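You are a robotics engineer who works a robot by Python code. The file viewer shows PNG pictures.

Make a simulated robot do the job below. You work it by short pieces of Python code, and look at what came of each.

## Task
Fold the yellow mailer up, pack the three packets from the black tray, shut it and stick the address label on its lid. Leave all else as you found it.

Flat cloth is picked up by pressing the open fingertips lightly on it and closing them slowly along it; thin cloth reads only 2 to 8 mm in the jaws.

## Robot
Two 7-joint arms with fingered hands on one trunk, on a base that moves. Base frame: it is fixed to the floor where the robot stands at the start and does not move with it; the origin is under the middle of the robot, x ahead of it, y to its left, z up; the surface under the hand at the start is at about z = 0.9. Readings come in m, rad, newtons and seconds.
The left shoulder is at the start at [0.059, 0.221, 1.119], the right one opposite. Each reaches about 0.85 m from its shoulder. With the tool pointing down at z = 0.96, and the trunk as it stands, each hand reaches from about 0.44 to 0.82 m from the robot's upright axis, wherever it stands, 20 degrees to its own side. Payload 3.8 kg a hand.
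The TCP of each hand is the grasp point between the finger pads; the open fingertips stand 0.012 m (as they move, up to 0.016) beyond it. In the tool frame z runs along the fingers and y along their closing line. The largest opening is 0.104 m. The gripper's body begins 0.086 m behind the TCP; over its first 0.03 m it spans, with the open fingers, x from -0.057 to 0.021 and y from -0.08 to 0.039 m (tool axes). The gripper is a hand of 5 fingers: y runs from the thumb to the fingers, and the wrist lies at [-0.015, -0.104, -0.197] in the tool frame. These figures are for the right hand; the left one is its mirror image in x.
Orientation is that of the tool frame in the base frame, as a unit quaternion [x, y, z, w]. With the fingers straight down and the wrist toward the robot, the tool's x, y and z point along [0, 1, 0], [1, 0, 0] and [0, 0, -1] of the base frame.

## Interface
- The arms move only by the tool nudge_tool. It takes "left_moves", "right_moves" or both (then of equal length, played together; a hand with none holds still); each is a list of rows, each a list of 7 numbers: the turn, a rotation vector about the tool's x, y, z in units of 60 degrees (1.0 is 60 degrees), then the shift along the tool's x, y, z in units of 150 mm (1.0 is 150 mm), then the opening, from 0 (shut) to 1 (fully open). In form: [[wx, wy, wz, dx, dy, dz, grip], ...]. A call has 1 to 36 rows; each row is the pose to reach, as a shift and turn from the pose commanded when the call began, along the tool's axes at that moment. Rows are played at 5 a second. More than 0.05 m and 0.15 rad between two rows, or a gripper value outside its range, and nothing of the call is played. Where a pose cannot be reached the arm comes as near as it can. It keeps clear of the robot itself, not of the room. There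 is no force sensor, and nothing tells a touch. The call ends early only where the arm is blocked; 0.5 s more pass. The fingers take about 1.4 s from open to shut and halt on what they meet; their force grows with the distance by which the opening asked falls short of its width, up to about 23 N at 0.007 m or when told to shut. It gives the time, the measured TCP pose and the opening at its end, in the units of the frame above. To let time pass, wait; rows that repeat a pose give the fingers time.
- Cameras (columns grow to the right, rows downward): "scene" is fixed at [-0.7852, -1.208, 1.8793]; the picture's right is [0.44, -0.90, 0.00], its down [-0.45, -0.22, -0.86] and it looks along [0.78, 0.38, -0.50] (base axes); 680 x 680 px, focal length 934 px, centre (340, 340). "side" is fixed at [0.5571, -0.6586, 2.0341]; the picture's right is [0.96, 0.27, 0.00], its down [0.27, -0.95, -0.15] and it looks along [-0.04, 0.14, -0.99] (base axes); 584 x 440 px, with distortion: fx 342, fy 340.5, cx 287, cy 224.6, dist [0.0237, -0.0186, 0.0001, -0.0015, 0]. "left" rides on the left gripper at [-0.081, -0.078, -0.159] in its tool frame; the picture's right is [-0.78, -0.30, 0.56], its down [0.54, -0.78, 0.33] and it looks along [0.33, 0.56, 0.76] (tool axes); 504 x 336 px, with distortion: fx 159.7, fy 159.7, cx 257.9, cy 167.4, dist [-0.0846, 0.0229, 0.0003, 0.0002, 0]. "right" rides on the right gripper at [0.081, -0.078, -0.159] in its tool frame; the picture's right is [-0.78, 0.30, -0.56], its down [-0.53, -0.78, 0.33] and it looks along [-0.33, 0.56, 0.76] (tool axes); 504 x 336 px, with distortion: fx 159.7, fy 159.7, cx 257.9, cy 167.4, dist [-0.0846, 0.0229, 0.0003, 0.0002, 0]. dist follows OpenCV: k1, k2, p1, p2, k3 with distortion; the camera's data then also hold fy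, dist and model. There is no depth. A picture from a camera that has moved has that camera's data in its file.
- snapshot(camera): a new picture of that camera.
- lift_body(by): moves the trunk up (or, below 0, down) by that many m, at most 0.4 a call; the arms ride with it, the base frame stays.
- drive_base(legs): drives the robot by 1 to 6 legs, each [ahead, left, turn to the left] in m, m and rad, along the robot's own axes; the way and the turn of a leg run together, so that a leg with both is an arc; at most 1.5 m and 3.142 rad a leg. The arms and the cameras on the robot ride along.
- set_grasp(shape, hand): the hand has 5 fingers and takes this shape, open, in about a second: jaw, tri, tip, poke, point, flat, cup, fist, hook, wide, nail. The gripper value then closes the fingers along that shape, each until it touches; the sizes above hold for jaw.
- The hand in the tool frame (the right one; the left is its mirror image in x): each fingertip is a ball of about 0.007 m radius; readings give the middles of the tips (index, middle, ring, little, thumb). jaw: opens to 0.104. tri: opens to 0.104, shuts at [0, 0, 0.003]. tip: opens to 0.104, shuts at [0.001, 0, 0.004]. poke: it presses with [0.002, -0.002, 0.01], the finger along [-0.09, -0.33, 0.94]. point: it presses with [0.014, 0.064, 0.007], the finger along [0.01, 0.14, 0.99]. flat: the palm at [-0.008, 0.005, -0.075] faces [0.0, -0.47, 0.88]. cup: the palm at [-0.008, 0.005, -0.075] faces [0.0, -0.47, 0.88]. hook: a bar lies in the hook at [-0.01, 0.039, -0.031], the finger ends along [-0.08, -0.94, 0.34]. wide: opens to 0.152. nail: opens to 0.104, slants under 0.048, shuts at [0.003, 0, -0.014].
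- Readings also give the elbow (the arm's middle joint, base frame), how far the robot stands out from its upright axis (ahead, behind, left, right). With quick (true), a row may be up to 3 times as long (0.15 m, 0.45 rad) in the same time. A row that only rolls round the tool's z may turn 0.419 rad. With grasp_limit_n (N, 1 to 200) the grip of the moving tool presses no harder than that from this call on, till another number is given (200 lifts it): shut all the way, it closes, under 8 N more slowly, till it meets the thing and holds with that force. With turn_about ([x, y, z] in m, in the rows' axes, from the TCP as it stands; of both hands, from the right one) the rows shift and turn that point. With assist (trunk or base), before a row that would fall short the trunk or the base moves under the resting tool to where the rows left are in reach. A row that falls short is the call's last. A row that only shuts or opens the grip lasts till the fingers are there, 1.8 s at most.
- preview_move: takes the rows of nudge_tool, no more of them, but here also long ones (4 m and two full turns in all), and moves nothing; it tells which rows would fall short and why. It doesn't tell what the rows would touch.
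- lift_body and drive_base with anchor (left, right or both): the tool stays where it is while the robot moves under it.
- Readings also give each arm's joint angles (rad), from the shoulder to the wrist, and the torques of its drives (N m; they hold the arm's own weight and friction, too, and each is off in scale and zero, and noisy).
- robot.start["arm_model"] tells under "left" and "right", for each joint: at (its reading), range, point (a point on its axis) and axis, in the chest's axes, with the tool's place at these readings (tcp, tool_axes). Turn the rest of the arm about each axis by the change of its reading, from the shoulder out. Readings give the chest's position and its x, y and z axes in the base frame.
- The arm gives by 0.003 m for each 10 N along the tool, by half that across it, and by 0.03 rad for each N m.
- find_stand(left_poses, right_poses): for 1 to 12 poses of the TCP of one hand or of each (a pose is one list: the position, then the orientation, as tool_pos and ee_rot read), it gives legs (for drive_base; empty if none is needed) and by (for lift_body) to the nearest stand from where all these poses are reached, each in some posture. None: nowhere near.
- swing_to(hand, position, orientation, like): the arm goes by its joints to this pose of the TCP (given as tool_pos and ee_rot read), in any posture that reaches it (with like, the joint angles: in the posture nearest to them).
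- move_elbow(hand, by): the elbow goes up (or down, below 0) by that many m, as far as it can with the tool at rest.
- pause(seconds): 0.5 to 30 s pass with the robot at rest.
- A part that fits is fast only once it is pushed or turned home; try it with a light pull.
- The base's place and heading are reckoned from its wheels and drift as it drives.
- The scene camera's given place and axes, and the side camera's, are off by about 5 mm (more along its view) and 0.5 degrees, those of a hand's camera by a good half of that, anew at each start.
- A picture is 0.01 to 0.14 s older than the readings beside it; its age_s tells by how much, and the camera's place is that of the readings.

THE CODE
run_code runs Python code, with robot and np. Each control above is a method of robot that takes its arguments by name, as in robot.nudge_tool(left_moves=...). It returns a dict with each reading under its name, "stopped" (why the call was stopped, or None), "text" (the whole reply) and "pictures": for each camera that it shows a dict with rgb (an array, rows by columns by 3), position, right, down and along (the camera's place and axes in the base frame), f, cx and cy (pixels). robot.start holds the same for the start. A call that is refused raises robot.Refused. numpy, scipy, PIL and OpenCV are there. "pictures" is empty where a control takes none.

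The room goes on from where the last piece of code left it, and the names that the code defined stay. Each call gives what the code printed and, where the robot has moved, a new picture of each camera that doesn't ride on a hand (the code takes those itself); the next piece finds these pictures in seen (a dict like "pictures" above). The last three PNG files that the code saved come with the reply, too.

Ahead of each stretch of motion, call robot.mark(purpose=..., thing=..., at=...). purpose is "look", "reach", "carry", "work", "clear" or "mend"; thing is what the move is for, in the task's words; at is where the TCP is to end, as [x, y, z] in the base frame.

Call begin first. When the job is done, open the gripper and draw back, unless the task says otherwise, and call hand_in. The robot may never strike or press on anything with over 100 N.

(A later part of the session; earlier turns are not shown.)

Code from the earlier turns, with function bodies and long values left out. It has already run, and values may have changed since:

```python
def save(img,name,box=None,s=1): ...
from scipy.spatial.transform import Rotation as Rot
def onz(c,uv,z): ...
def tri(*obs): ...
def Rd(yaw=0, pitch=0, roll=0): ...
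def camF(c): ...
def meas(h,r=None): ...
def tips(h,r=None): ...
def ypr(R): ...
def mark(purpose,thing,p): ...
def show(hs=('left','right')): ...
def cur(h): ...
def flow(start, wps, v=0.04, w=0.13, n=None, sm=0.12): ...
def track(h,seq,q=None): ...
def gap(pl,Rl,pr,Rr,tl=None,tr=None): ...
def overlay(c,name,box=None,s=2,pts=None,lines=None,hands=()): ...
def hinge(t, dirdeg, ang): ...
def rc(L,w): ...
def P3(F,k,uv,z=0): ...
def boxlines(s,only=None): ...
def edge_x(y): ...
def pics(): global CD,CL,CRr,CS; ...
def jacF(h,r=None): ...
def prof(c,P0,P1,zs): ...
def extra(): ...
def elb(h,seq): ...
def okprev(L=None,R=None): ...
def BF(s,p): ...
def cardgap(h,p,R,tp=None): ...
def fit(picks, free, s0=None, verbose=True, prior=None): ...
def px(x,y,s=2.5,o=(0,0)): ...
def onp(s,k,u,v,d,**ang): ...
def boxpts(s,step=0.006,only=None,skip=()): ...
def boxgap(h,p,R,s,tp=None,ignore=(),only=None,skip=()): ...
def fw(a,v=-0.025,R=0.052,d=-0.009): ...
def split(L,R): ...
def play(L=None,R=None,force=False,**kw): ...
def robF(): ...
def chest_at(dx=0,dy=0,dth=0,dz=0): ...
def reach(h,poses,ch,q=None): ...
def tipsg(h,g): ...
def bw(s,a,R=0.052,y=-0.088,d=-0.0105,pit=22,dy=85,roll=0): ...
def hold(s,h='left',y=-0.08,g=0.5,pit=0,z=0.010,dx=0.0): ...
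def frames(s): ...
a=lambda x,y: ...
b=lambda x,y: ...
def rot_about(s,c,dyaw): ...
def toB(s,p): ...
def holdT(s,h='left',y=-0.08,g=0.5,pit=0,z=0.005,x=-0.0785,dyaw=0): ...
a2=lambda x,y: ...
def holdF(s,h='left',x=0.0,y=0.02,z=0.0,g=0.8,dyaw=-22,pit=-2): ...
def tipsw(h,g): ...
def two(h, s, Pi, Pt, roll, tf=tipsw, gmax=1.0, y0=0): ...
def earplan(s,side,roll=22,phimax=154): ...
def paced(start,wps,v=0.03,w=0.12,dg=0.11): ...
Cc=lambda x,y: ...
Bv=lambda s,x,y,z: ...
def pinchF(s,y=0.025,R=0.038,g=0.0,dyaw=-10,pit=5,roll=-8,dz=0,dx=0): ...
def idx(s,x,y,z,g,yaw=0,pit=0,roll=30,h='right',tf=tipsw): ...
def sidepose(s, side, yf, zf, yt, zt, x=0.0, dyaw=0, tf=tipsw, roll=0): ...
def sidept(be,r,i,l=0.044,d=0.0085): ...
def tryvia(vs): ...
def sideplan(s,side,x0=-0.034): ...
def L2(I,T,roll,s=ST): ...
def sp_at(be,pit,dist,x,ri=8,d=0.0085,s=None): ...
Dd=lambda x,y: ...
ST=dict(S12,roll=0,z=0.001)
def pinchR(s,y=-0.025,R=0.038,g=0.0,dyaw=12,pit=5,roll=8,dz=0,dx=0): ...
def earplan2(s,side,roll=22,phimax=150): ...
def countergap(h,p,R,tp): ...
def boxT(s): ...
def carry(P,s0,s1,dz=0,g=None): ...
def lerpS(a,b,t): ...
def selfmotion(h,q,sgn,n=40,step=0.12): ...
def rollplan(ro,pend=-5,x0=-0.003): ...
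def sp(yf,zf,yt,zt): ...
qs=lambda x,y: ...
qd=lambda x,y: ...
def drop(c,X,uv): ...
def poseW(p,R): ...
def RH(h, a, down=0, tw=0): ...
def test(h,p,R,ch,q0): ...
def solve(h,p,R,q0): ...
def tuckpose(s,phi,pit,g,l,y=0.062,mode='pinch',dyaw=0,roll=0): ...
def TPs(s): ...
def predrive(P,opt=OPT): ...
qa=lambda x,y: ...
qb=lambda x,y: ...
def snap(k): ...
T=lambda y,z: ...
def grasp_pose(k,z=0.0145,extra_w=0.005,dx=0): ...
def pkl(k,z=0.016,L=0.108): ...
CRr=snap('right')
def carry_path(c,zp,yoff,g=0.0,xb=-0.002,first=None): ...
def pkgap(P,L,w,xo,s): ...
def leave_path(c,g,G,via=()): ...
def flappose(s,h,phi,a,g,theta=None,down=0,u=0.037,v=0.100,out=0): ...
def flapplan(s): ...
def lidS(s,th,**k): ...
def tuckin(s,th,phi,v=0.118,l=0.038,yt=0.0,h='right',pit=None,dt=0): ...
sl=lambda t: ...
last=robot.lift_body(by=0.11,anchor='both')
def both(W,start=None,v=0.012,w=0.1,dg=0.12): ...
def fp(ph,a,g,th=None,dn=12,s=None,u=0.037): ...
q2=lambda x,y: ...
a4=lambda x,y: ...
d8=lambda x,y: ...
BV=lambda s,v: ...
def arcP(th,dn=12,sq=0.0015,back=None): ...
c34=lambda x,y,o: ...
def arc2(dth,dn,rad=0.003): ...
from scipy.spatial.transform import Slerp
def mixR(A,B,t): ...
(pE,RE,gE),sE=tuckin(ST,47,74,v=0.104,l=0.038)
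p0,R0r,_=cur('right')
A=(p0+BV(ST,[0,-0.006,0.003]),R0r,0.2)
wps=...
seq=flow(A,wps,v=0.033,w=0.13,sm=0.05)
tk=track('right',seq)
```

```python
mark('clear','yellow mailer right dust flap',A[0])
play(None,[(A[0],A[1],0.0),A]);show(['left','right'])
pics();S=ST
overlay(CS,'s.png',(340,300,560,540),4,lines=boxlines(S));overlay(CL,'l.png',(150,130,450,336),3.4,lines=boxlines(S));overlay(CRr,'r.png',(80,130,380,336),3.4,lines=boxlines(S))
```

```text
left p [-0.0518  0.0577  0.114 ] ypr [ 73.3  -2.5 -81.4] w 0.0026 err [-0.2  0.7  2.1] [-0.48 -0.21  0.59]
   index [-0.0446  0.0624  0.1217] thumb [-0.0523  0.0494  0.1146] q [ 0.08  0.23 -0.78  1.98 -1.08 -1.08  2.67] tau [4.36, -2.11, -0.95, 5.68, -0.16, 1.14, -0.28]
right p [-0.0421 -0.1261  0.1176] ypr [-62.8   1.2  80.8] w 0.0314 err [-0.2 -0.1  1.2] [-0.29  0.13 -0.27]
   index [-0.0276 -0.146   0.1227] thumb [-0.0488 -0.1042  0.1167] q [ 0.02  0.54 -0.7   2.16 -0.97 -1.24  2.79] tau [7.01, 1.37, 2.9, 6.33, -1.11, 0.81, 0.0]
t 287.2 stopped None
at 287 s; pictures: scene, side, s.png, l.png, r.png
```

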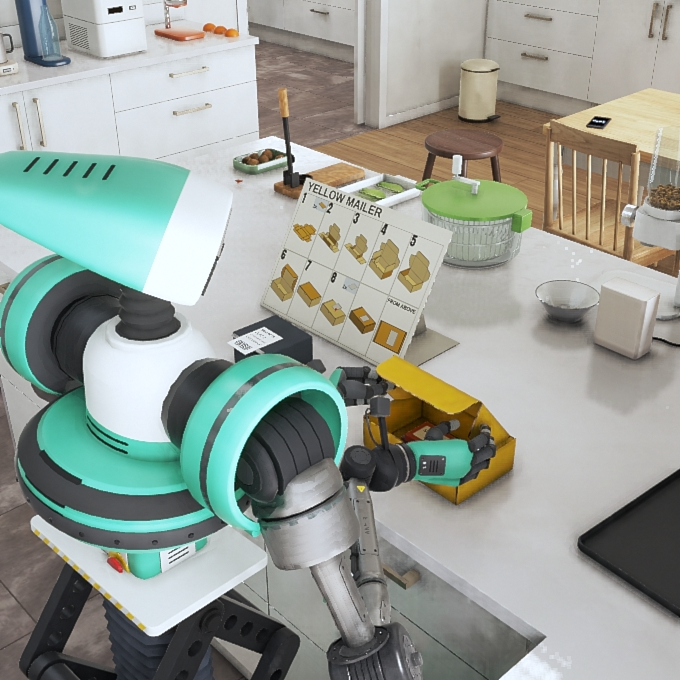

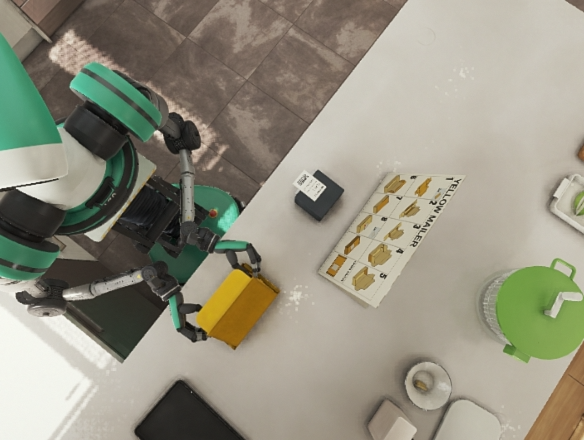

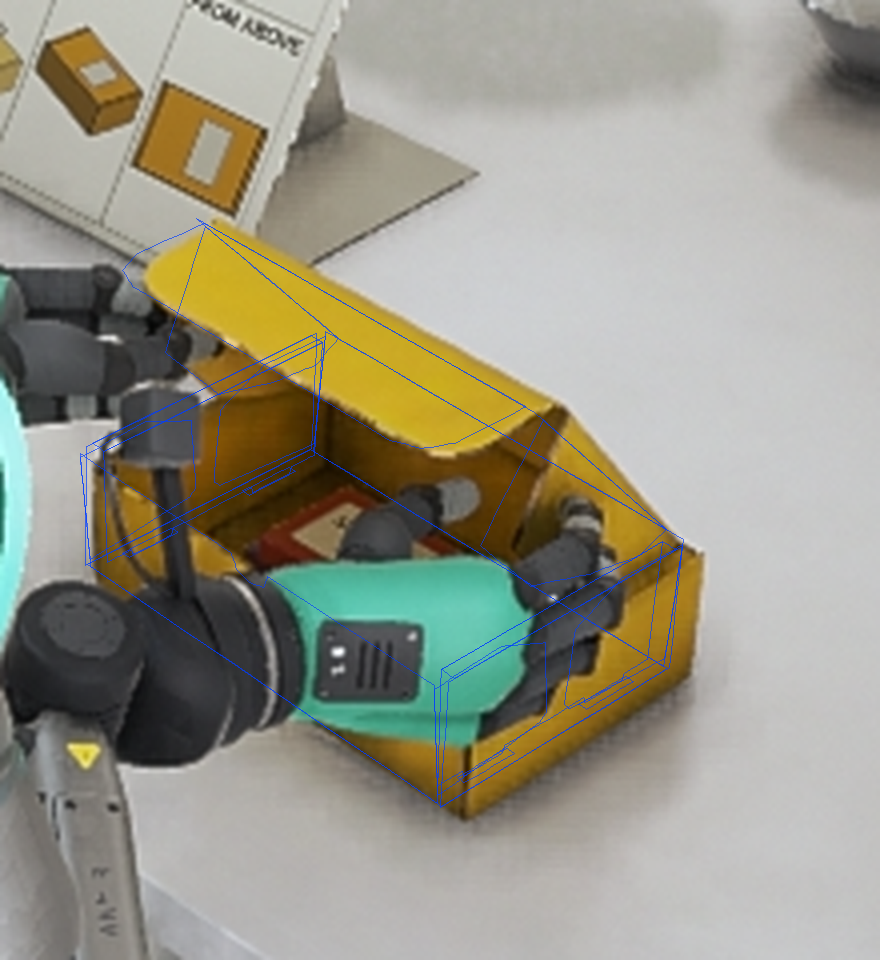

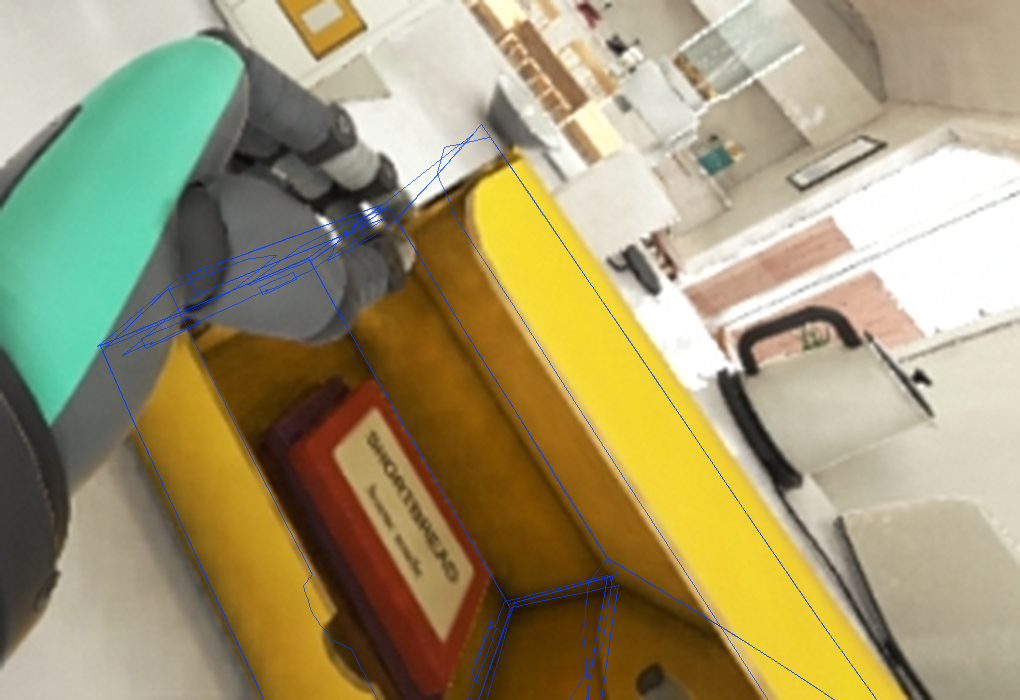

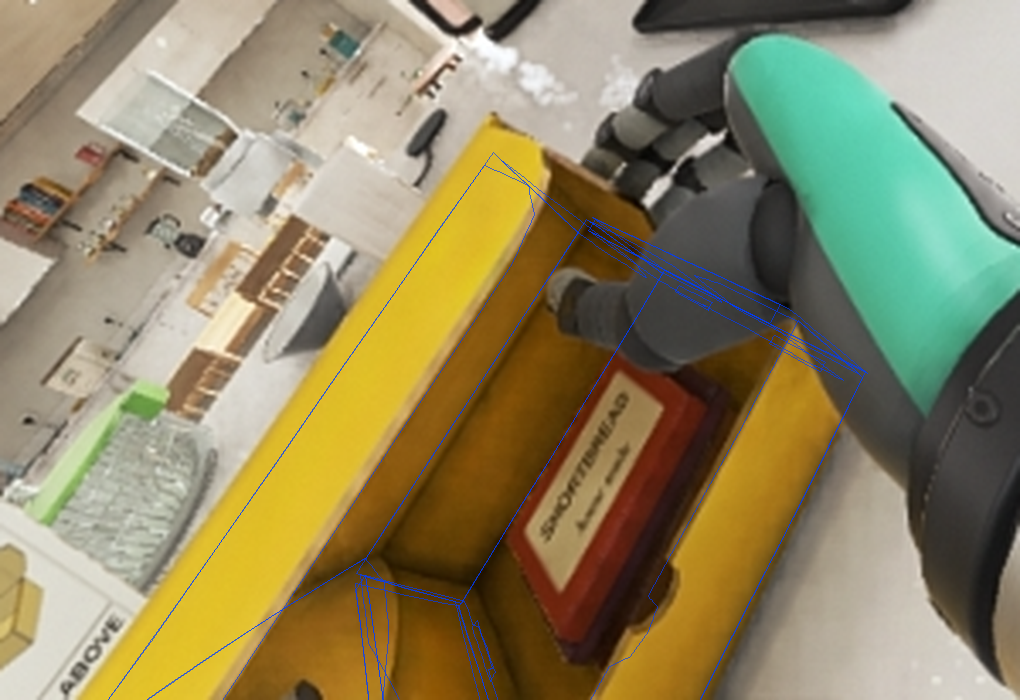

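```python
picks=[(CS,'base',(-0.0695,-0.109,-0.001),a4(468,821)),(CS,'base',(0.0695,-0.109,-0.001),a4(693,676)),(CS,'base',(0.0695,-0.109,0.064),a4(704,552)),
(CS,'lid',(0.134,-0.097),a4(566,406)),(CS,'lid',(0.134,0.097),a4(214,220)),(CS,'front',(0.0635,-0.1057),a4(93,464)),
(CL,'lid',(0.134,0.097),c34(512,150,(150,130))),(CRr,'lid',(0.134,-0.097),c34(497,118,(80,130))),(CRr,'front',(0.0535,0),c34(668,610,(80,130))),(CL,'front',(0.0535,0),c34(328,658,(150,130)))]
S2=fit(picks[:8],['x','y','yaw','lid'],ST);print('theta',180-S2['back']-S2['lid'])
S2.update(dl=84,dr=84)
for h in('left','right'):
    print(h,np.array([toB(S2,x) for x in tips(h)]).round(4).tolist())
overlay(CS,'s.png',(440,370,530,470),10,lines=boxlines(S2));overlay(CL,'l.png',(190,150,400,336),4.8,lines=boxlines(S2));overlay(CRr,'r.png',(120,150,330,336),4.8,lines=boxlines(S2))
```

```text
{'x': -0.0216, 'y': -0.0406, 'yaw': 4.0591, 'lid': 44.1186} res [0.4 0.6 0.1 1.  0.7 1.2 1.5 0.3]
theta 49.88136719406912
left [[-0.0156, 0.1044, 0.1217], [-0.0196, 0.1043, 0.1042], [-0.0233, 0.1127, 0.0874], [-0.037, 0.1182, 0.0739], [-0.0242, 0.0919, 0.1146]]
right [[-0.0134, -0.1047, 0.1227], [-0.0145, -0.1058, 0.1075], [-0.0223, -0.1065, 0.0903], [-0.0339, -0.1141, 0.0762], [-0.0316, -0.0615, 0.1167]]
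at 287 s; pictures: s.png, l.png, r.png
```

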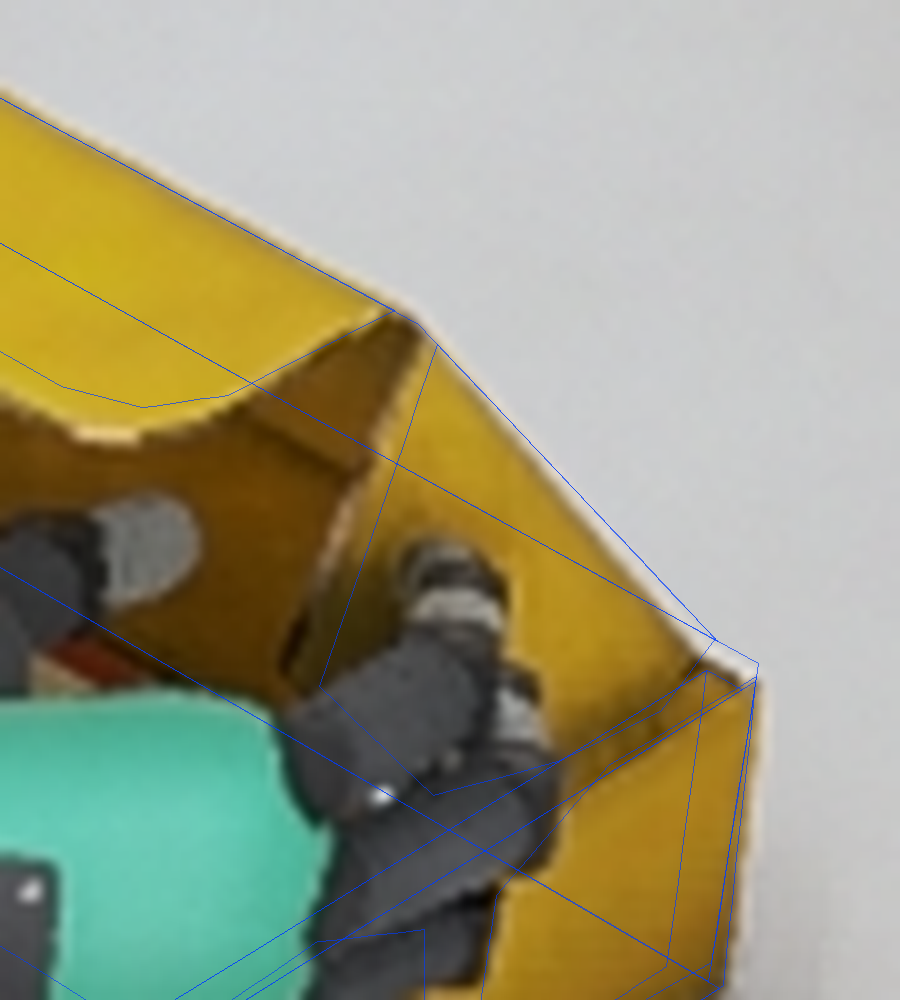

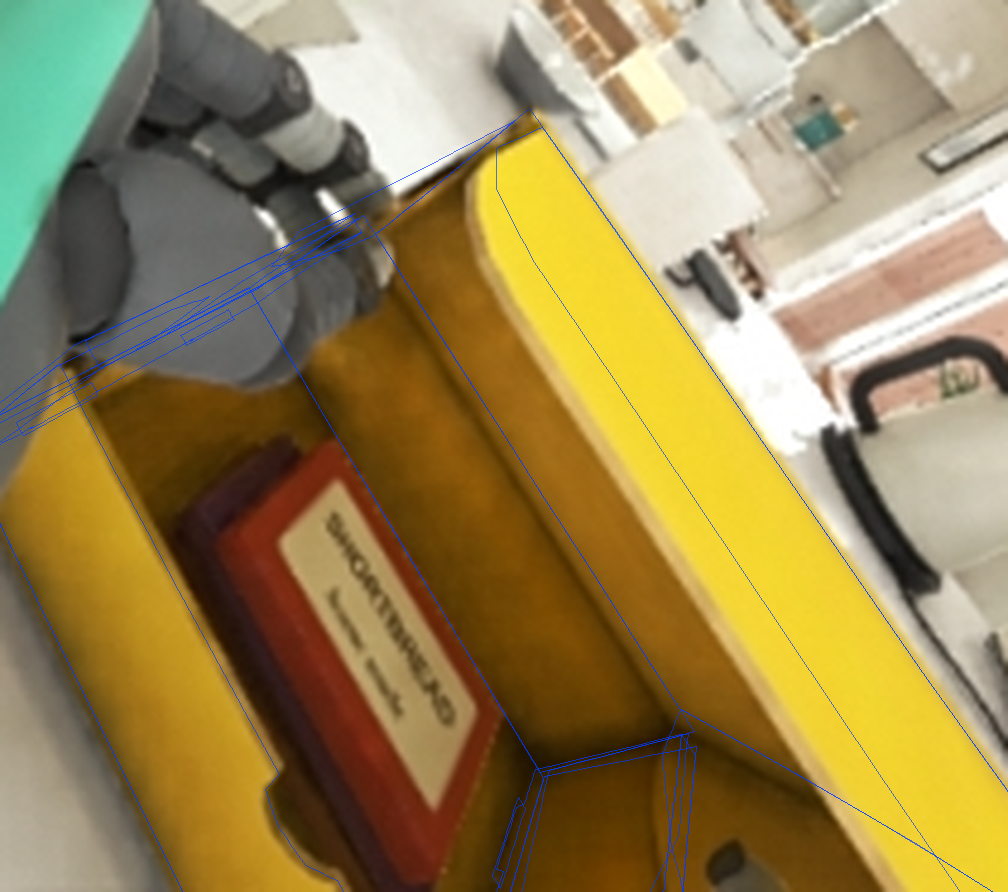

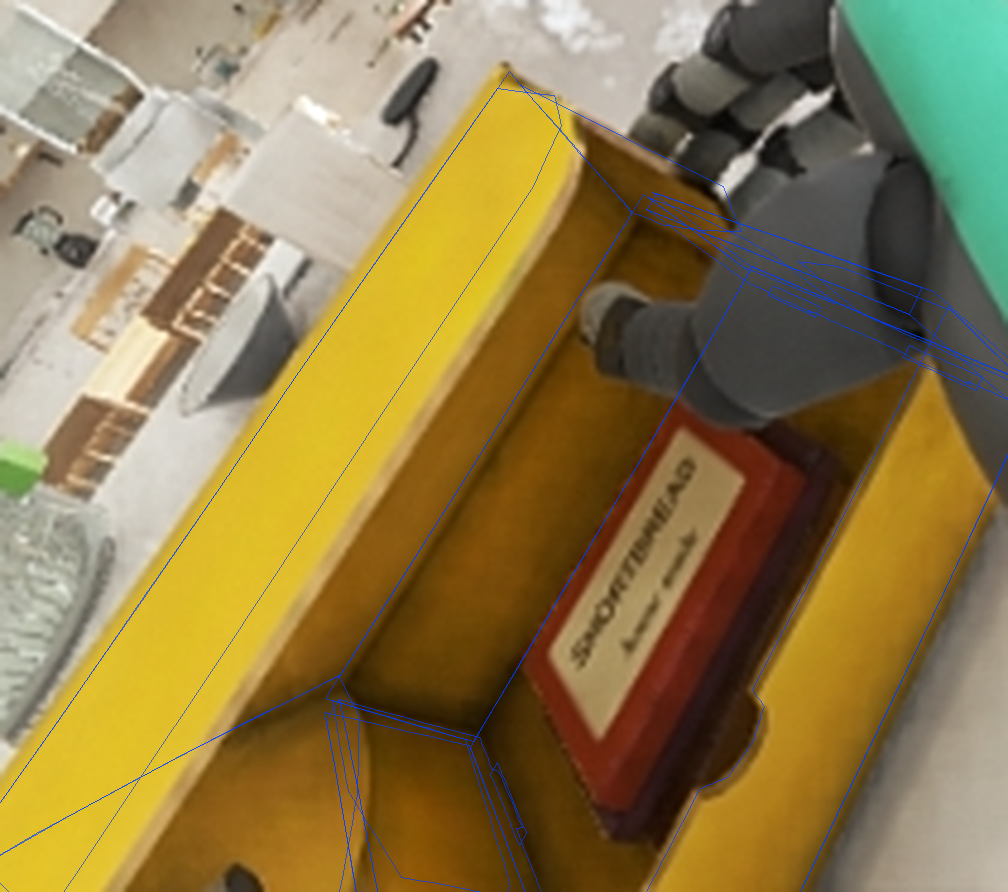

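```python
picks=picks[:8]+[(CL,'lid',(0,-0.097),px(685,730,4.8,(190,150))),(CRr,'lid',(0,0.097),px(350,690,4.8,(120,150)))]
S2=fit(picks,['x','y','yaw','lid','back'],S2);print('theta',180-S2['back']-S2['lid'])
ST.update({k:S2[k] for k in('x','y','yaw','lid','back')});ST.update(dl=89,dr=89,tuck=50)
TH=180-ST['back']-ST['lid']
(pE,RE,gE),sE=tuckin(ST,48,74,v=0.104,l=0.038);print(toB(ST,pE),ypr(RE),gE)
A=cur('right');R0r=A[1];print(toB(ST,A[0]))
wps=[(BF(ST,(-0.06,-0.108,0.12)),mixR(R0r,RE,0.03),0.2),(BF(ST,(-0.063,-0.147,0.13)),mixR(R0r,RE,0.15),0.22),(BF(ST,(-0.035,-0.155,0.17)),mixR(R0r,RE,0.4),0.28),(BF(ST,(-0.02,-0.105,0.21)),mixR(R0r,RE,0.7),0.33),(BF(ST,(-0.022,-0.02,0.207)),RE,gE+0.02),(pE+[0,0,0.028],RE,gE+0.02)]
seq=flow(A,wps,v=0.033,w=0.13,sm=0.05);print(len(seq))
G=[boxgap('right',p,R,ST,tipsw('right',g)) for p,R,g in seq];print(G)
assert min(g[0] for g in G[1:])>0.004
mark('reach','yellow mailer lid and tuck flap',seq[-1][0])
play(None,seq);show(['left','right'])
pics();S=ST
overlay(CS,'s.png',(340,300,560,540),4,lines=boxlines(S));overlay(CL,'l.png',(150,130,450,336),3.4,lines=boxlines(S));overlay(CRr,'r.png',None,2,lines=boxlines(S))
```

```text
{'x': -0.0214, 'y': -0.0411, 'yaw': 3.9003, 'lid': 36.2986, 'back': 92.4273} res [0.5 0.6 0.5 1.6 0.9 1.3 1.9 1.  1.5 1.3]
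theta 51.274121811887355
[-0.0287  0.0001  0.1551] [ 3.0081 -5.8574  0.    ] 0.32801605848692733
[-0.0262 -0.0833  0.1164]
18
[(0.0006, 16, 'dr'), (0.0141, 40, 'dr'), (0.0191, 40, 'dr'), (0.0293, 40, 'dr'), (0.0344, 40, 'dr'), (0.0372, 40, 'dr'), (0.035, 39, 'tuck'), (0.0295, 40, 'tuck'), (0.0204, 40, 'tuck'), (0.0152, 40, 'tuck'), (0.0172, 40, 'tuck'), (0.0224, 40, 'tuck'), (0.0242, 40, 'tuck'), (0.025, 40, 'tuck'), (0.0261, 40, 'tuck'), (0.0238, 40, 'tuck'), (0.011, 40, 'tuck'), (0.0036, 40, 'tuck')]
Traceback (most recent call last):
  File "code216", line 10, in <module>
    assert min(g[0] for g in G[1:])>0.004
           ^^^^^^^^^^^^^^^^^^^^^^^^^^^^^^
AssertionError
at 287 s; pictures: none, as the robot has not moved
```

```python
ST.update(back=89,lid=180-89-50,y=-0.0408,yaw=4.0,x=-0.0215)
(pE,RE,gE),sE=tuckin(ST,48,74,v=0.104,l=0.038)
wps[-1]=(pE+[0,0,0.031],RE,gE+0.02)
seq=flow(A,wps,v=0.033,w=0.13,sm=0.05);print(len(seq))
G=[boxgap('right',p,R,ST,tipsw('right',g)) for p,R,g in seq];print(G[-3:])
assert min(g[0] for g in G[1:])>0.004
mark('reach','yellow mailer lid and tuck flap',seq[-1][0])
play(None,seq);show(['left','right'])
pics();S=ST
overlay(CS,'s.png',(340,300,560,540),4,lines=boxlines(S));overlay(CL,'l.png',(150,130,450,336),3.4,lines=boxlines(S));overlay(CRr,'r.png',None,2,lines=boxlines(S))
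```

```text
18
[(0.0283, 40, 'tuck'), (0.0173, 40, 'tuck'), (0.0095, 40, 'tuck')]
left p [-0.051   0.0582  0.1126] ypr [ 72.2  -1.6 -81.3] w 0.0006 err [0.5 1.2 0.7] [-0.33 -0.21  0.43]
   index [-0.0447  0.0617  0.1191] thumb [-0.0514  0.049   0.1132] q [ 0.08  0.23 -0.78  1.98 -1.08 -1.08  2.67] tau [5.4, -1.85, 0.08, 6.67, -0.42, 0.73, -0.24]
right p [-0.0458 -0.0431  0.1868] ypr [ 3.2 -5.7 -0.3] w 0.0507 err [ 0.5 -0.7  0.6] [-0.24 -0.21  0.11]
   index [-0.0135 -0.0354  0.1796] thumb [-0.0794 -0.0447  0.1877] q [ 1.14  0.5  -0.94  1.9   0.73 -1.84  1.08] tau [14.23, 0.38, 7.02, 2.2, -0.64, 0.46, 0.06]
t 291.4 stopped None
at 291 s; pictures: scene, side, s.png, l.png, r.png
```

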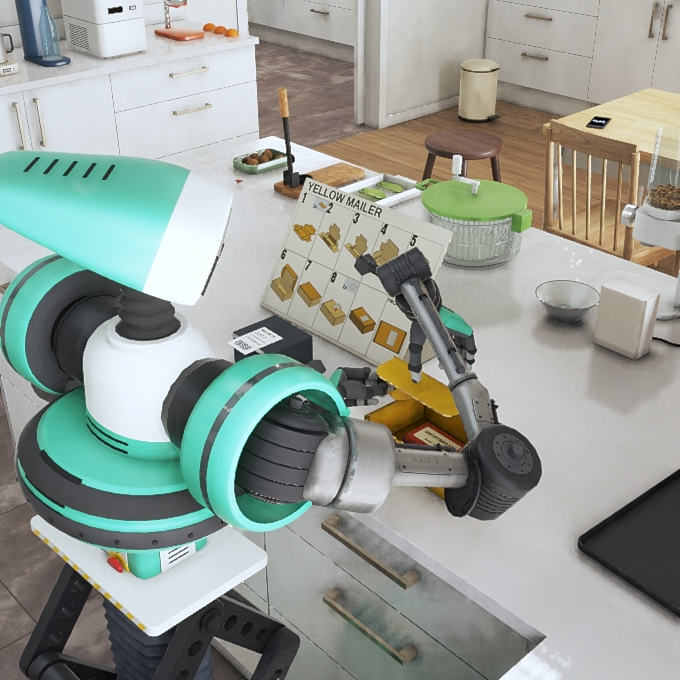

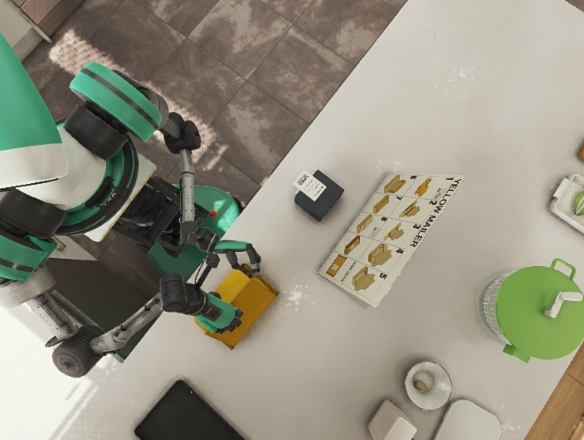

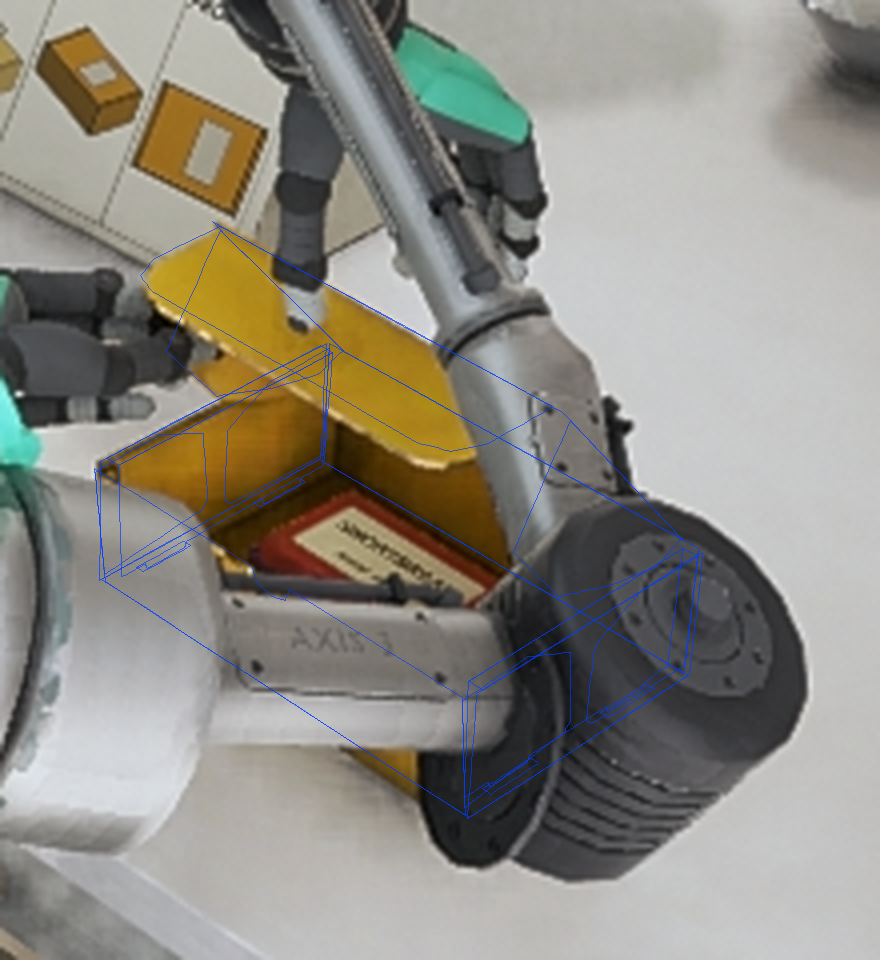

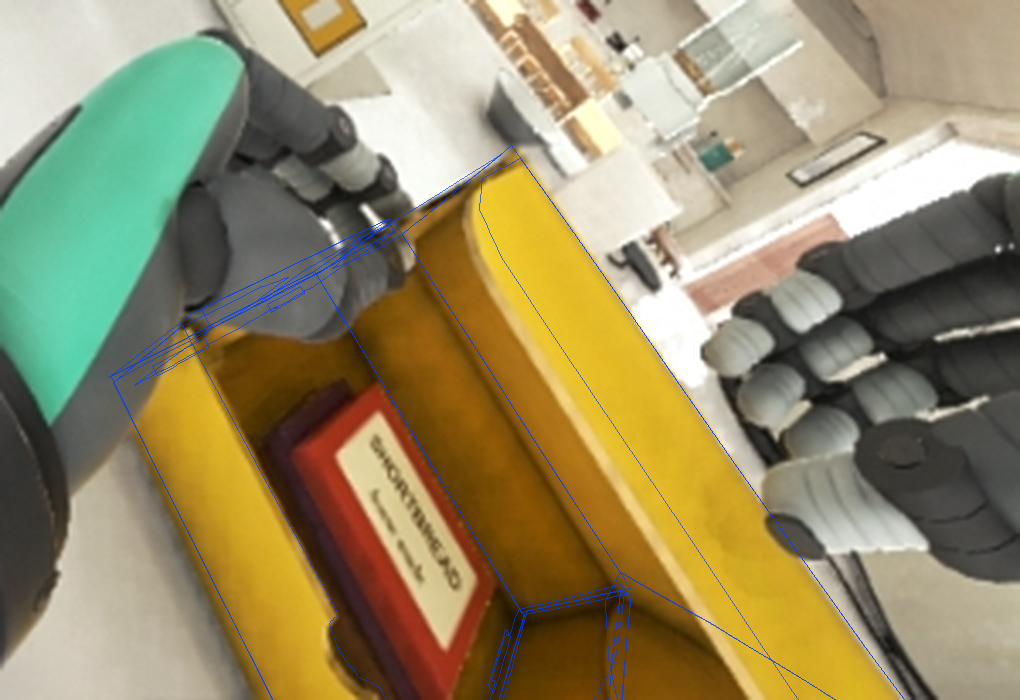

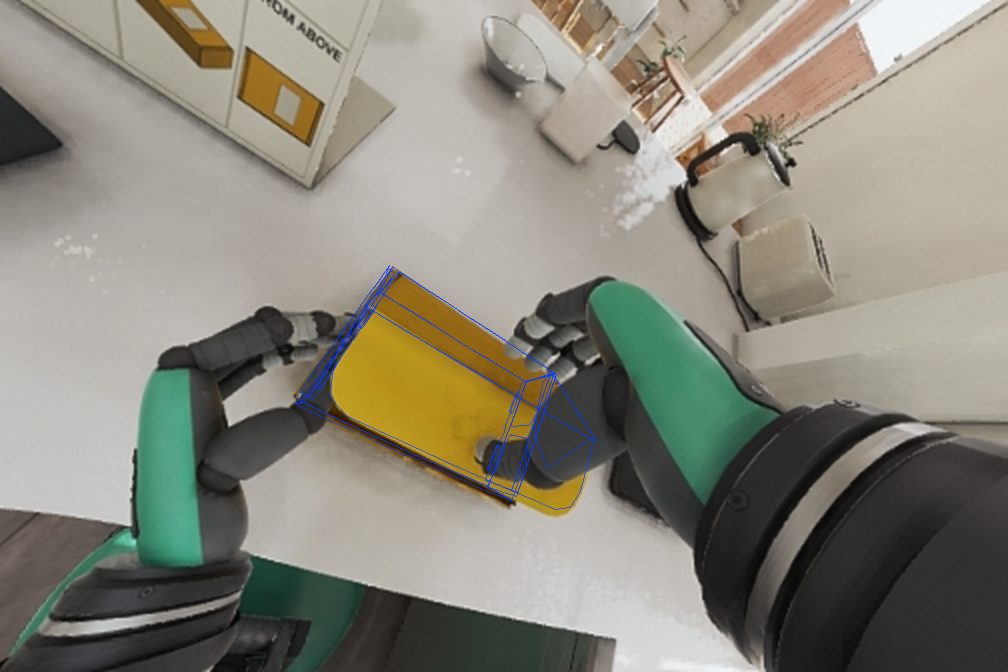

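```python
ST.update(back=88,lid=180-88-48.5,tuck=52)
(pE,RE,gE),sE=tuckin(ST,48.5,73,v=0.104,l=0.038);print(toB(ST,pE),ypr(RE),gE)
E=(pE+[0,0,0.002],RE,cur('right')[2])
mark('reach','yellow mailer lid and tuck flap',E[0])
play(None,flow(cur('right'),[E],v=0.012,sm=0.2),grasp_limit_n=25);show(['left','right'])
pics();S=dict(ST,tuck=66)
overlay(CS,'s.png',(340,300,560,540),4,lines=boxlines(S));overlay(CL,'l.png',(150,130,450,336),3.4,lines=boxlines(S));overlay(CRr,'r.png',(120,110,350,290),4,lines=boxlines(S))
```

```text
[-0.023   0.0001  0.1563] [ 3.1089 -6.9269  0.    ] 0.3295486936028249
left p [-0.0515  0.0565  0.1128] ypr [ 72.   -1.6 -81.1] w 0.0021 err [ 0.  -0.5  0.9] [-0.26 -0.03  0.29]
   index [-0.0458  0.0595  0.1171] thumb [-0.0521  0.0479  0.1132] q [ 0.08  0.23 -0.78  1.98 -1.08 -1.08  2.67] tau [5.75, -2.46, 0.31, 7.07, -0.69, 0.84, -0.11]
right p [-0.0443 -0.0413  0.1609] ypr [ 3.2 -7.2  0.1] w 0.0513 err [0.2 1.1 2.6] [0.07 0.3  0.06]
   index [-0.0122 -0.0336  0.1529] thumb [-0.0779 -0.0428  0.1627] q [ 1.09  0.5  -0.96  1.88  0.71 -1.79  1.08] tau [13.41, 0.46, 6.42, 1.77, -0.62, 0.4, 0.02]
t 292.6 stopped None
at 293 s; pictures: scene, side, s.png, l.png, r.png
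```

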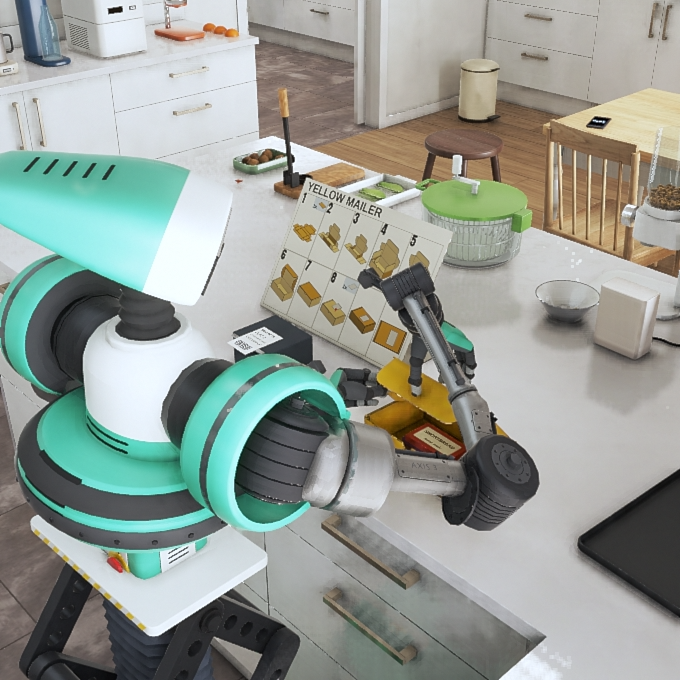

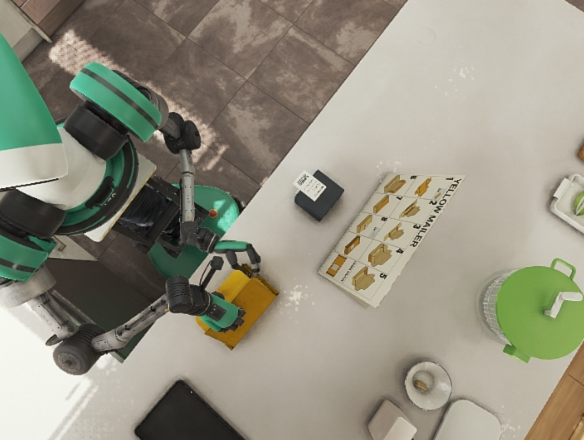

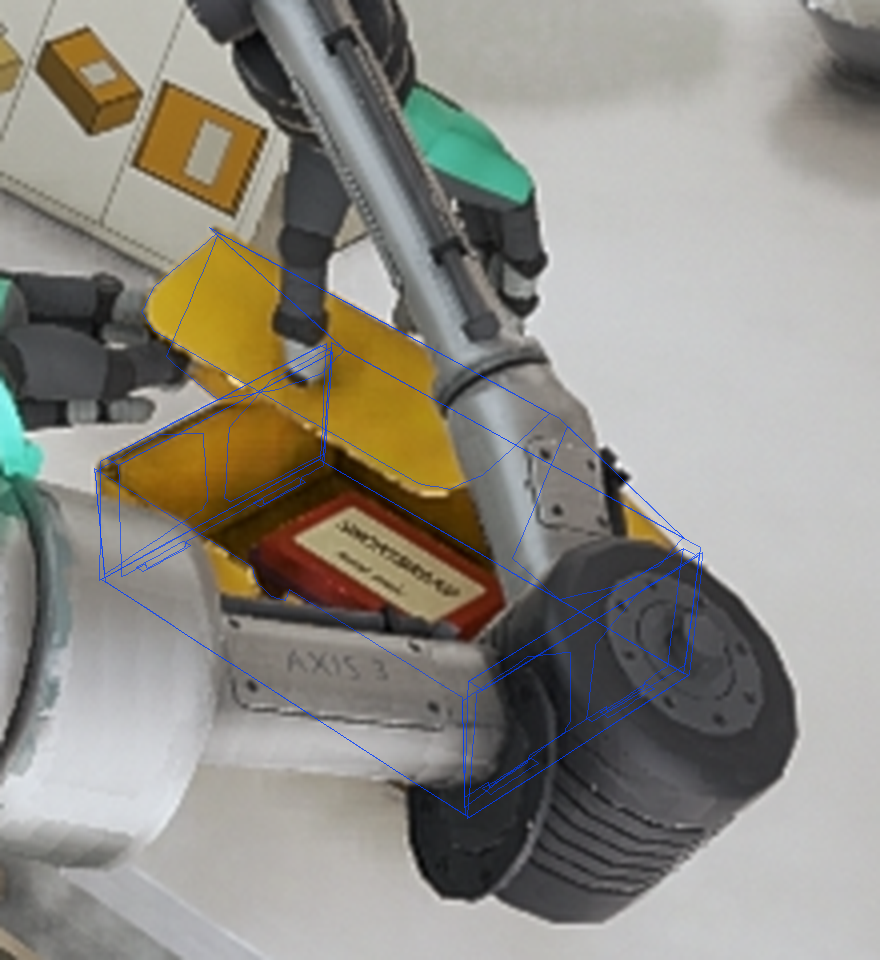

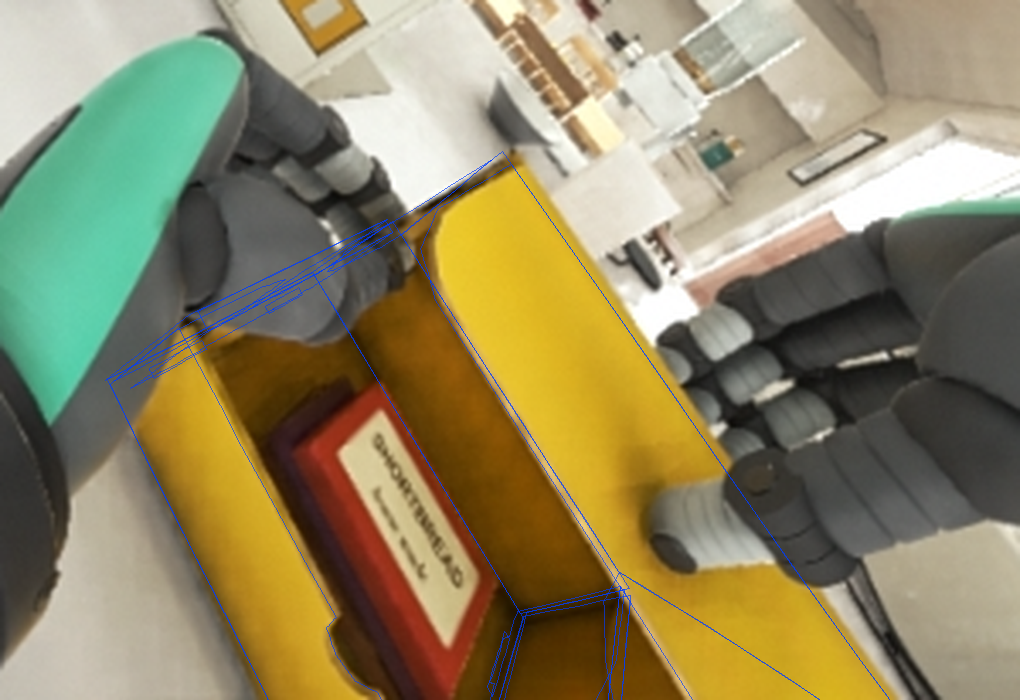

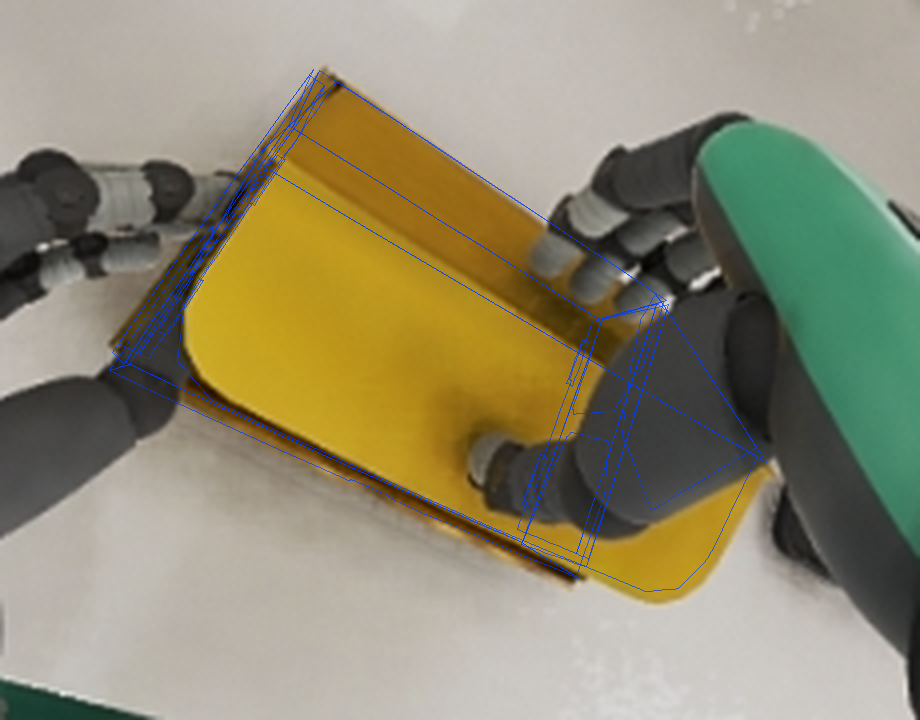

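```python
save(CD['rgb'],'d.png',(285,160,350,225),14);save(CS['rgb'],'s.png',(225,308,320,368),10);save(CL['rgb'],'l.png',(0,10,170,150),6)
CL0=CL
```

```text
at 293 s; pictures: d.png, s.png, l.png
```

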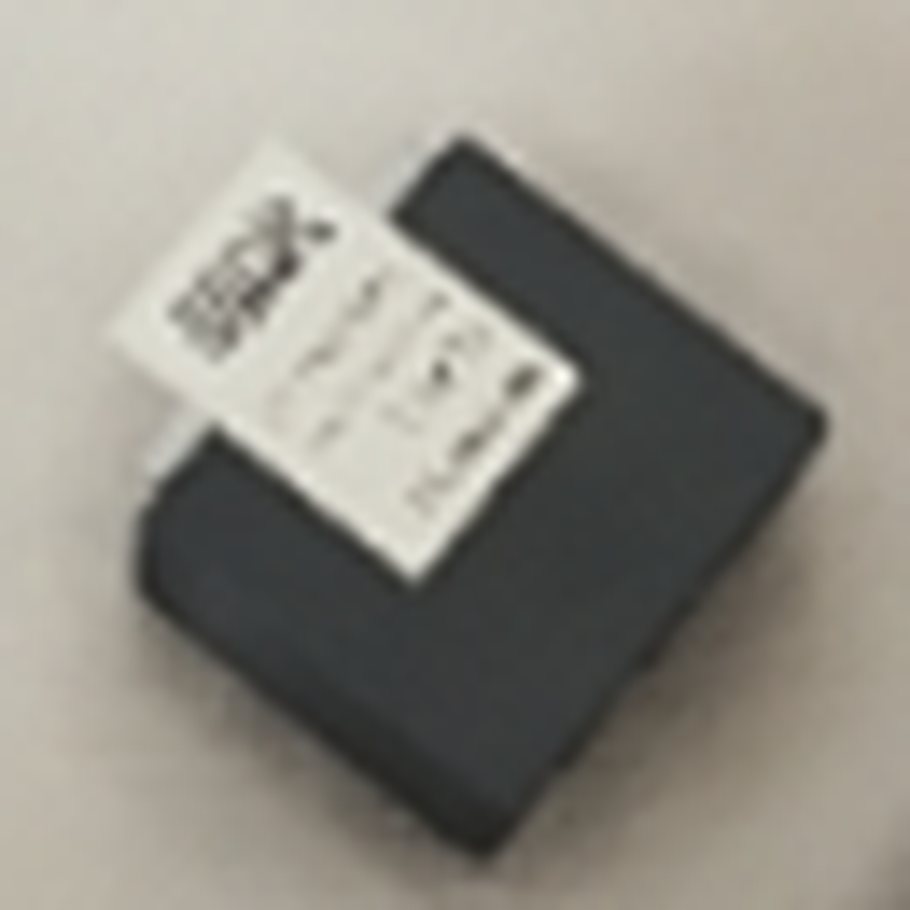

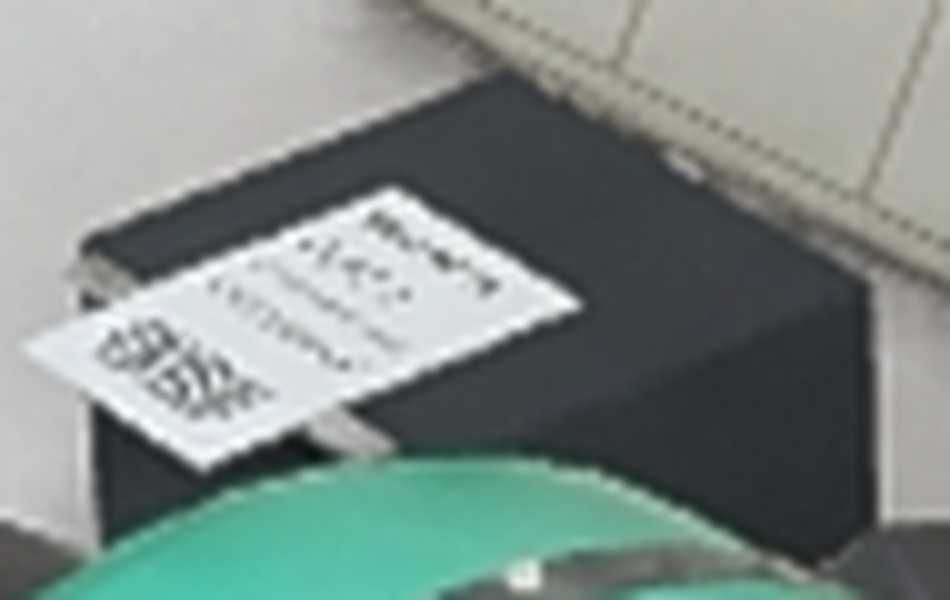

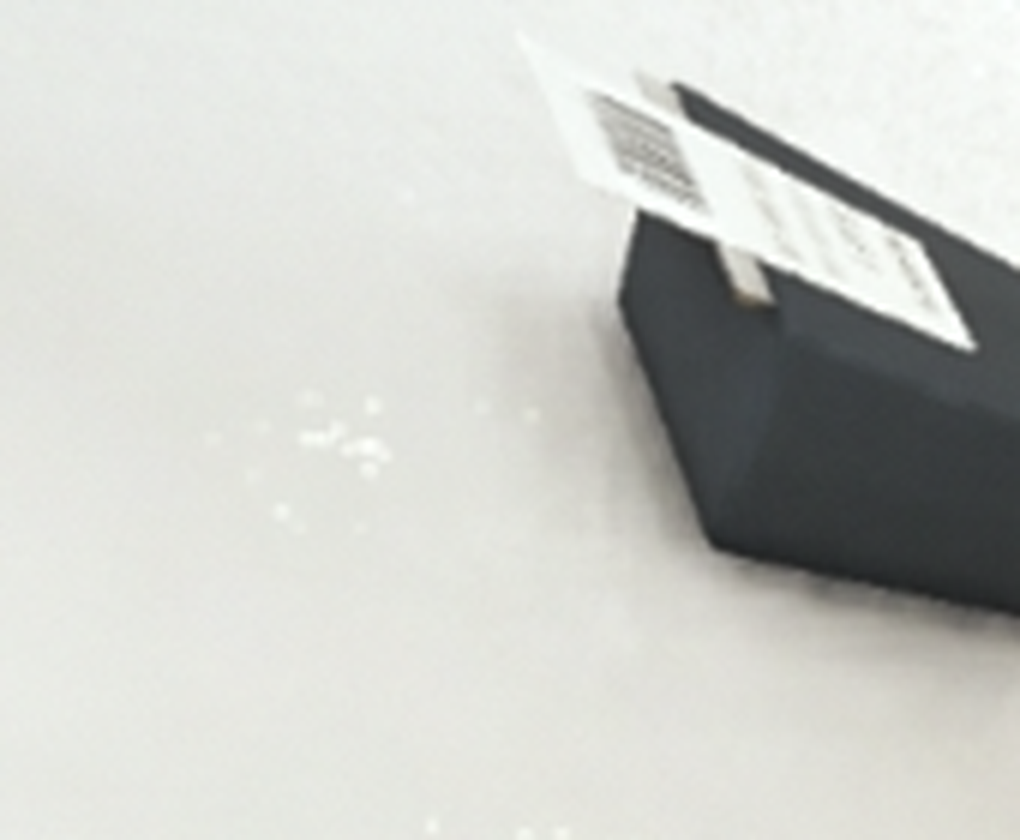

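```python
pd=lambda x,y:(camF(CD),px(x,y,14,(285,160)));ps=lambda x,y:(camF(CS),px(x,y,10,(225,308)));pl=lambda x,y:(camF(CL0),px(x,y,6,(0,10)))
LB={}
for k,o in dict(FL=(pd(272,140),ps(20,347),pl(516,28)),FR=(pd(102,335),ps(205,473),pl(580,178)),BL=(pd(585,378),ps(395,184),pl(918,238)),BR=(pd(415,587),ps(586,306),pl(977,350))).items():
    X,e=tri(*o);LB[k]=X;print(k,X.round(4),e,tri(o[0],o[1])[0].round(4))
print('width',np.linalg.norm(LB['FL']-LB['FR']),np.linalg.norm(LB['BL']-LB['BR']),'len',np.linalg.norm(LB['FL']-LB['BL']),np.linalg.norm(LB['FR']-LB['BR']))
d=(LB['BL']+LB['BR']-LB['FL']-LB['FR'])/2;print('yaw',np.degrees(np.arctan2(d[1],d[0])))
print('lipL',tri(pd(425,125),ps(72,265),pl(635,75)));print('lipR',tri(pd(140,460),pl(738,302)))
print('disp top left front',tri(pd(462,133),ps(82,245),pl(678,83)),'back left',tri(pd(830,425),ps(505,68)),'bottom right front',onz(camF(CL0),px(710,545,6,(0,10)),0),onz(camF(CL0),px(620,300,6,(0,10)),0))
```

```text
FL [-0.1599  0.4072  0.0746] [0.0011, 0.0022, 0.0031] [-0.1615  0.4074  0.0735]
FR [-0.1576  0.3466  0.0744] [0.0014, 0.0019, 0.0029] [-0.159   0.3469  0.073 ]
BL [-0.0705  0.4116  0.0771] [0.0006, 0.0015, 0.0021] [-0.0714  0.4121  0.0764]
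BR [-0.0677  0.3499  0.0768] [0.0, 0.0016, 0.0016] [-0.0681  0.3505  0.0751]
width 0.06058066477185971 0.061730668647285374 len 0.08951337863676909 0.09002682446665676
yaw 2.456326379923388
lipL (array([-0.1353,  0.4324,  0.0718]), [0.0028, 0.0006, 0.0023])
lipR (array([-0.1311,  0.3303,  0.0722]), [0.0026, 0.0026])
disp top left front (array([-0.1279,  0.4368,  0.0732]), [0.0022, 0.0021, 0.0039]) back left (array([-0.024 ,  0.4421,  0.0736]), [0.001, 0.001]) bottom right front [-0.119   0.3259  0.    ] [-0.1238  0.4433  0.    ]
at 293 s; pictures: none, as the robot has not moved
```

```python
ST.update(yaw=2.6,tuck=67)
p0,R0l,_=cur('left');print(toB(ST,p0))
A=(p0,R0l,0.2)
RLab=Rd(2.5,65,0)
wps=[(BF(ST,(-0.062,0.118,0.114)),R0l,0.2),(BF(ST,(-0.085,0.155,0.118)),mixR(R0l,RLab,0.08),0.2),(BF(ST,(-0.10,0.20,0.125)),mixR(R0l,RLab,0.25),0.22)]
seq=flow(A,wps,v=0.033,w=0.13,sm=0.1);print(len(seq))
G=[boxgap('left',p,R,ST,tipsw('left',g)) for p,R,g in seq];print(G,[gap(p,R,*meas('right'),tipsw('left',g),None)[0] for p,R,g in seq]);print(elb('left',seq))
assert min(g[0] for g in G[1:])>0.004
mark('clear','yellow mailer left dust flap',seq[-1][0])
play([A]+seq,None);show(['left','right'])
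pics();S=ST
overlay(CS,'s.png',(340,300,560,540),4,lines=boxlines(S));overlay(CL,'l.png',None,2,lines=boxlines(S));overlay(CRr,'r.png',(120,110,350,290),4,lines=boxlines(S))
```

```text
[-0.0255  0.0991  0.1119]
6
[(0.0076, 40, 'dl'), (0.0211, 40, 'dl'), (0.0442, 40, 'dl'), (0.0603, 40, 'front'), (0.0761, 40, 'sl'), (0.0857, 40, 'sl')] [0.0769, 0.0966, 0.1227, 0.145, 0.1653, 0.1766]
('ikerr 0.0000', 'elbow', array([-0.537,  0.24 ,  0.07 ]), 'q4', np.float64(2.04), np.float64(2.31), 'q6', np.float64(-1.09))
left p [-0.1304  0.1532  0.1266] ypr [ 18.1  51.6 -64.2] w 0.0334 err [ 0.1 -1.3  1.6] [-0.26 -0.06  0.01]
   index [-0.1168  0.1707  0.1389] thumb [-0.1366  0.1319  0.1176] q [-0.16  0.7  -0.67  2.31 -1.12 -1.07  2.57] tau [4.66, 2.78, 3.29, 6.5, -1.18, -0.02, -0.04]
right p [-0.0437 -0.0417  0.1597] ypr [ 3.2 -7.2  0.1] w 0.0513 err [0.7 0.6 1.4] [0.07 0.3  0.06]
   index [-0.0116 -0.034   0.1517] thumb [-0.0773 -0.0432  0.1615] q [ 1.09  0.51 -0.96  1.88  0.71 -1.78  1.08] tau [14.14, -0.28, 6.28, 1.83, -0.6, 0.22, 0.02]
t 295.6 stopped None
at 296 s; pictures: scene, side, s.png, l.png, r.png
```

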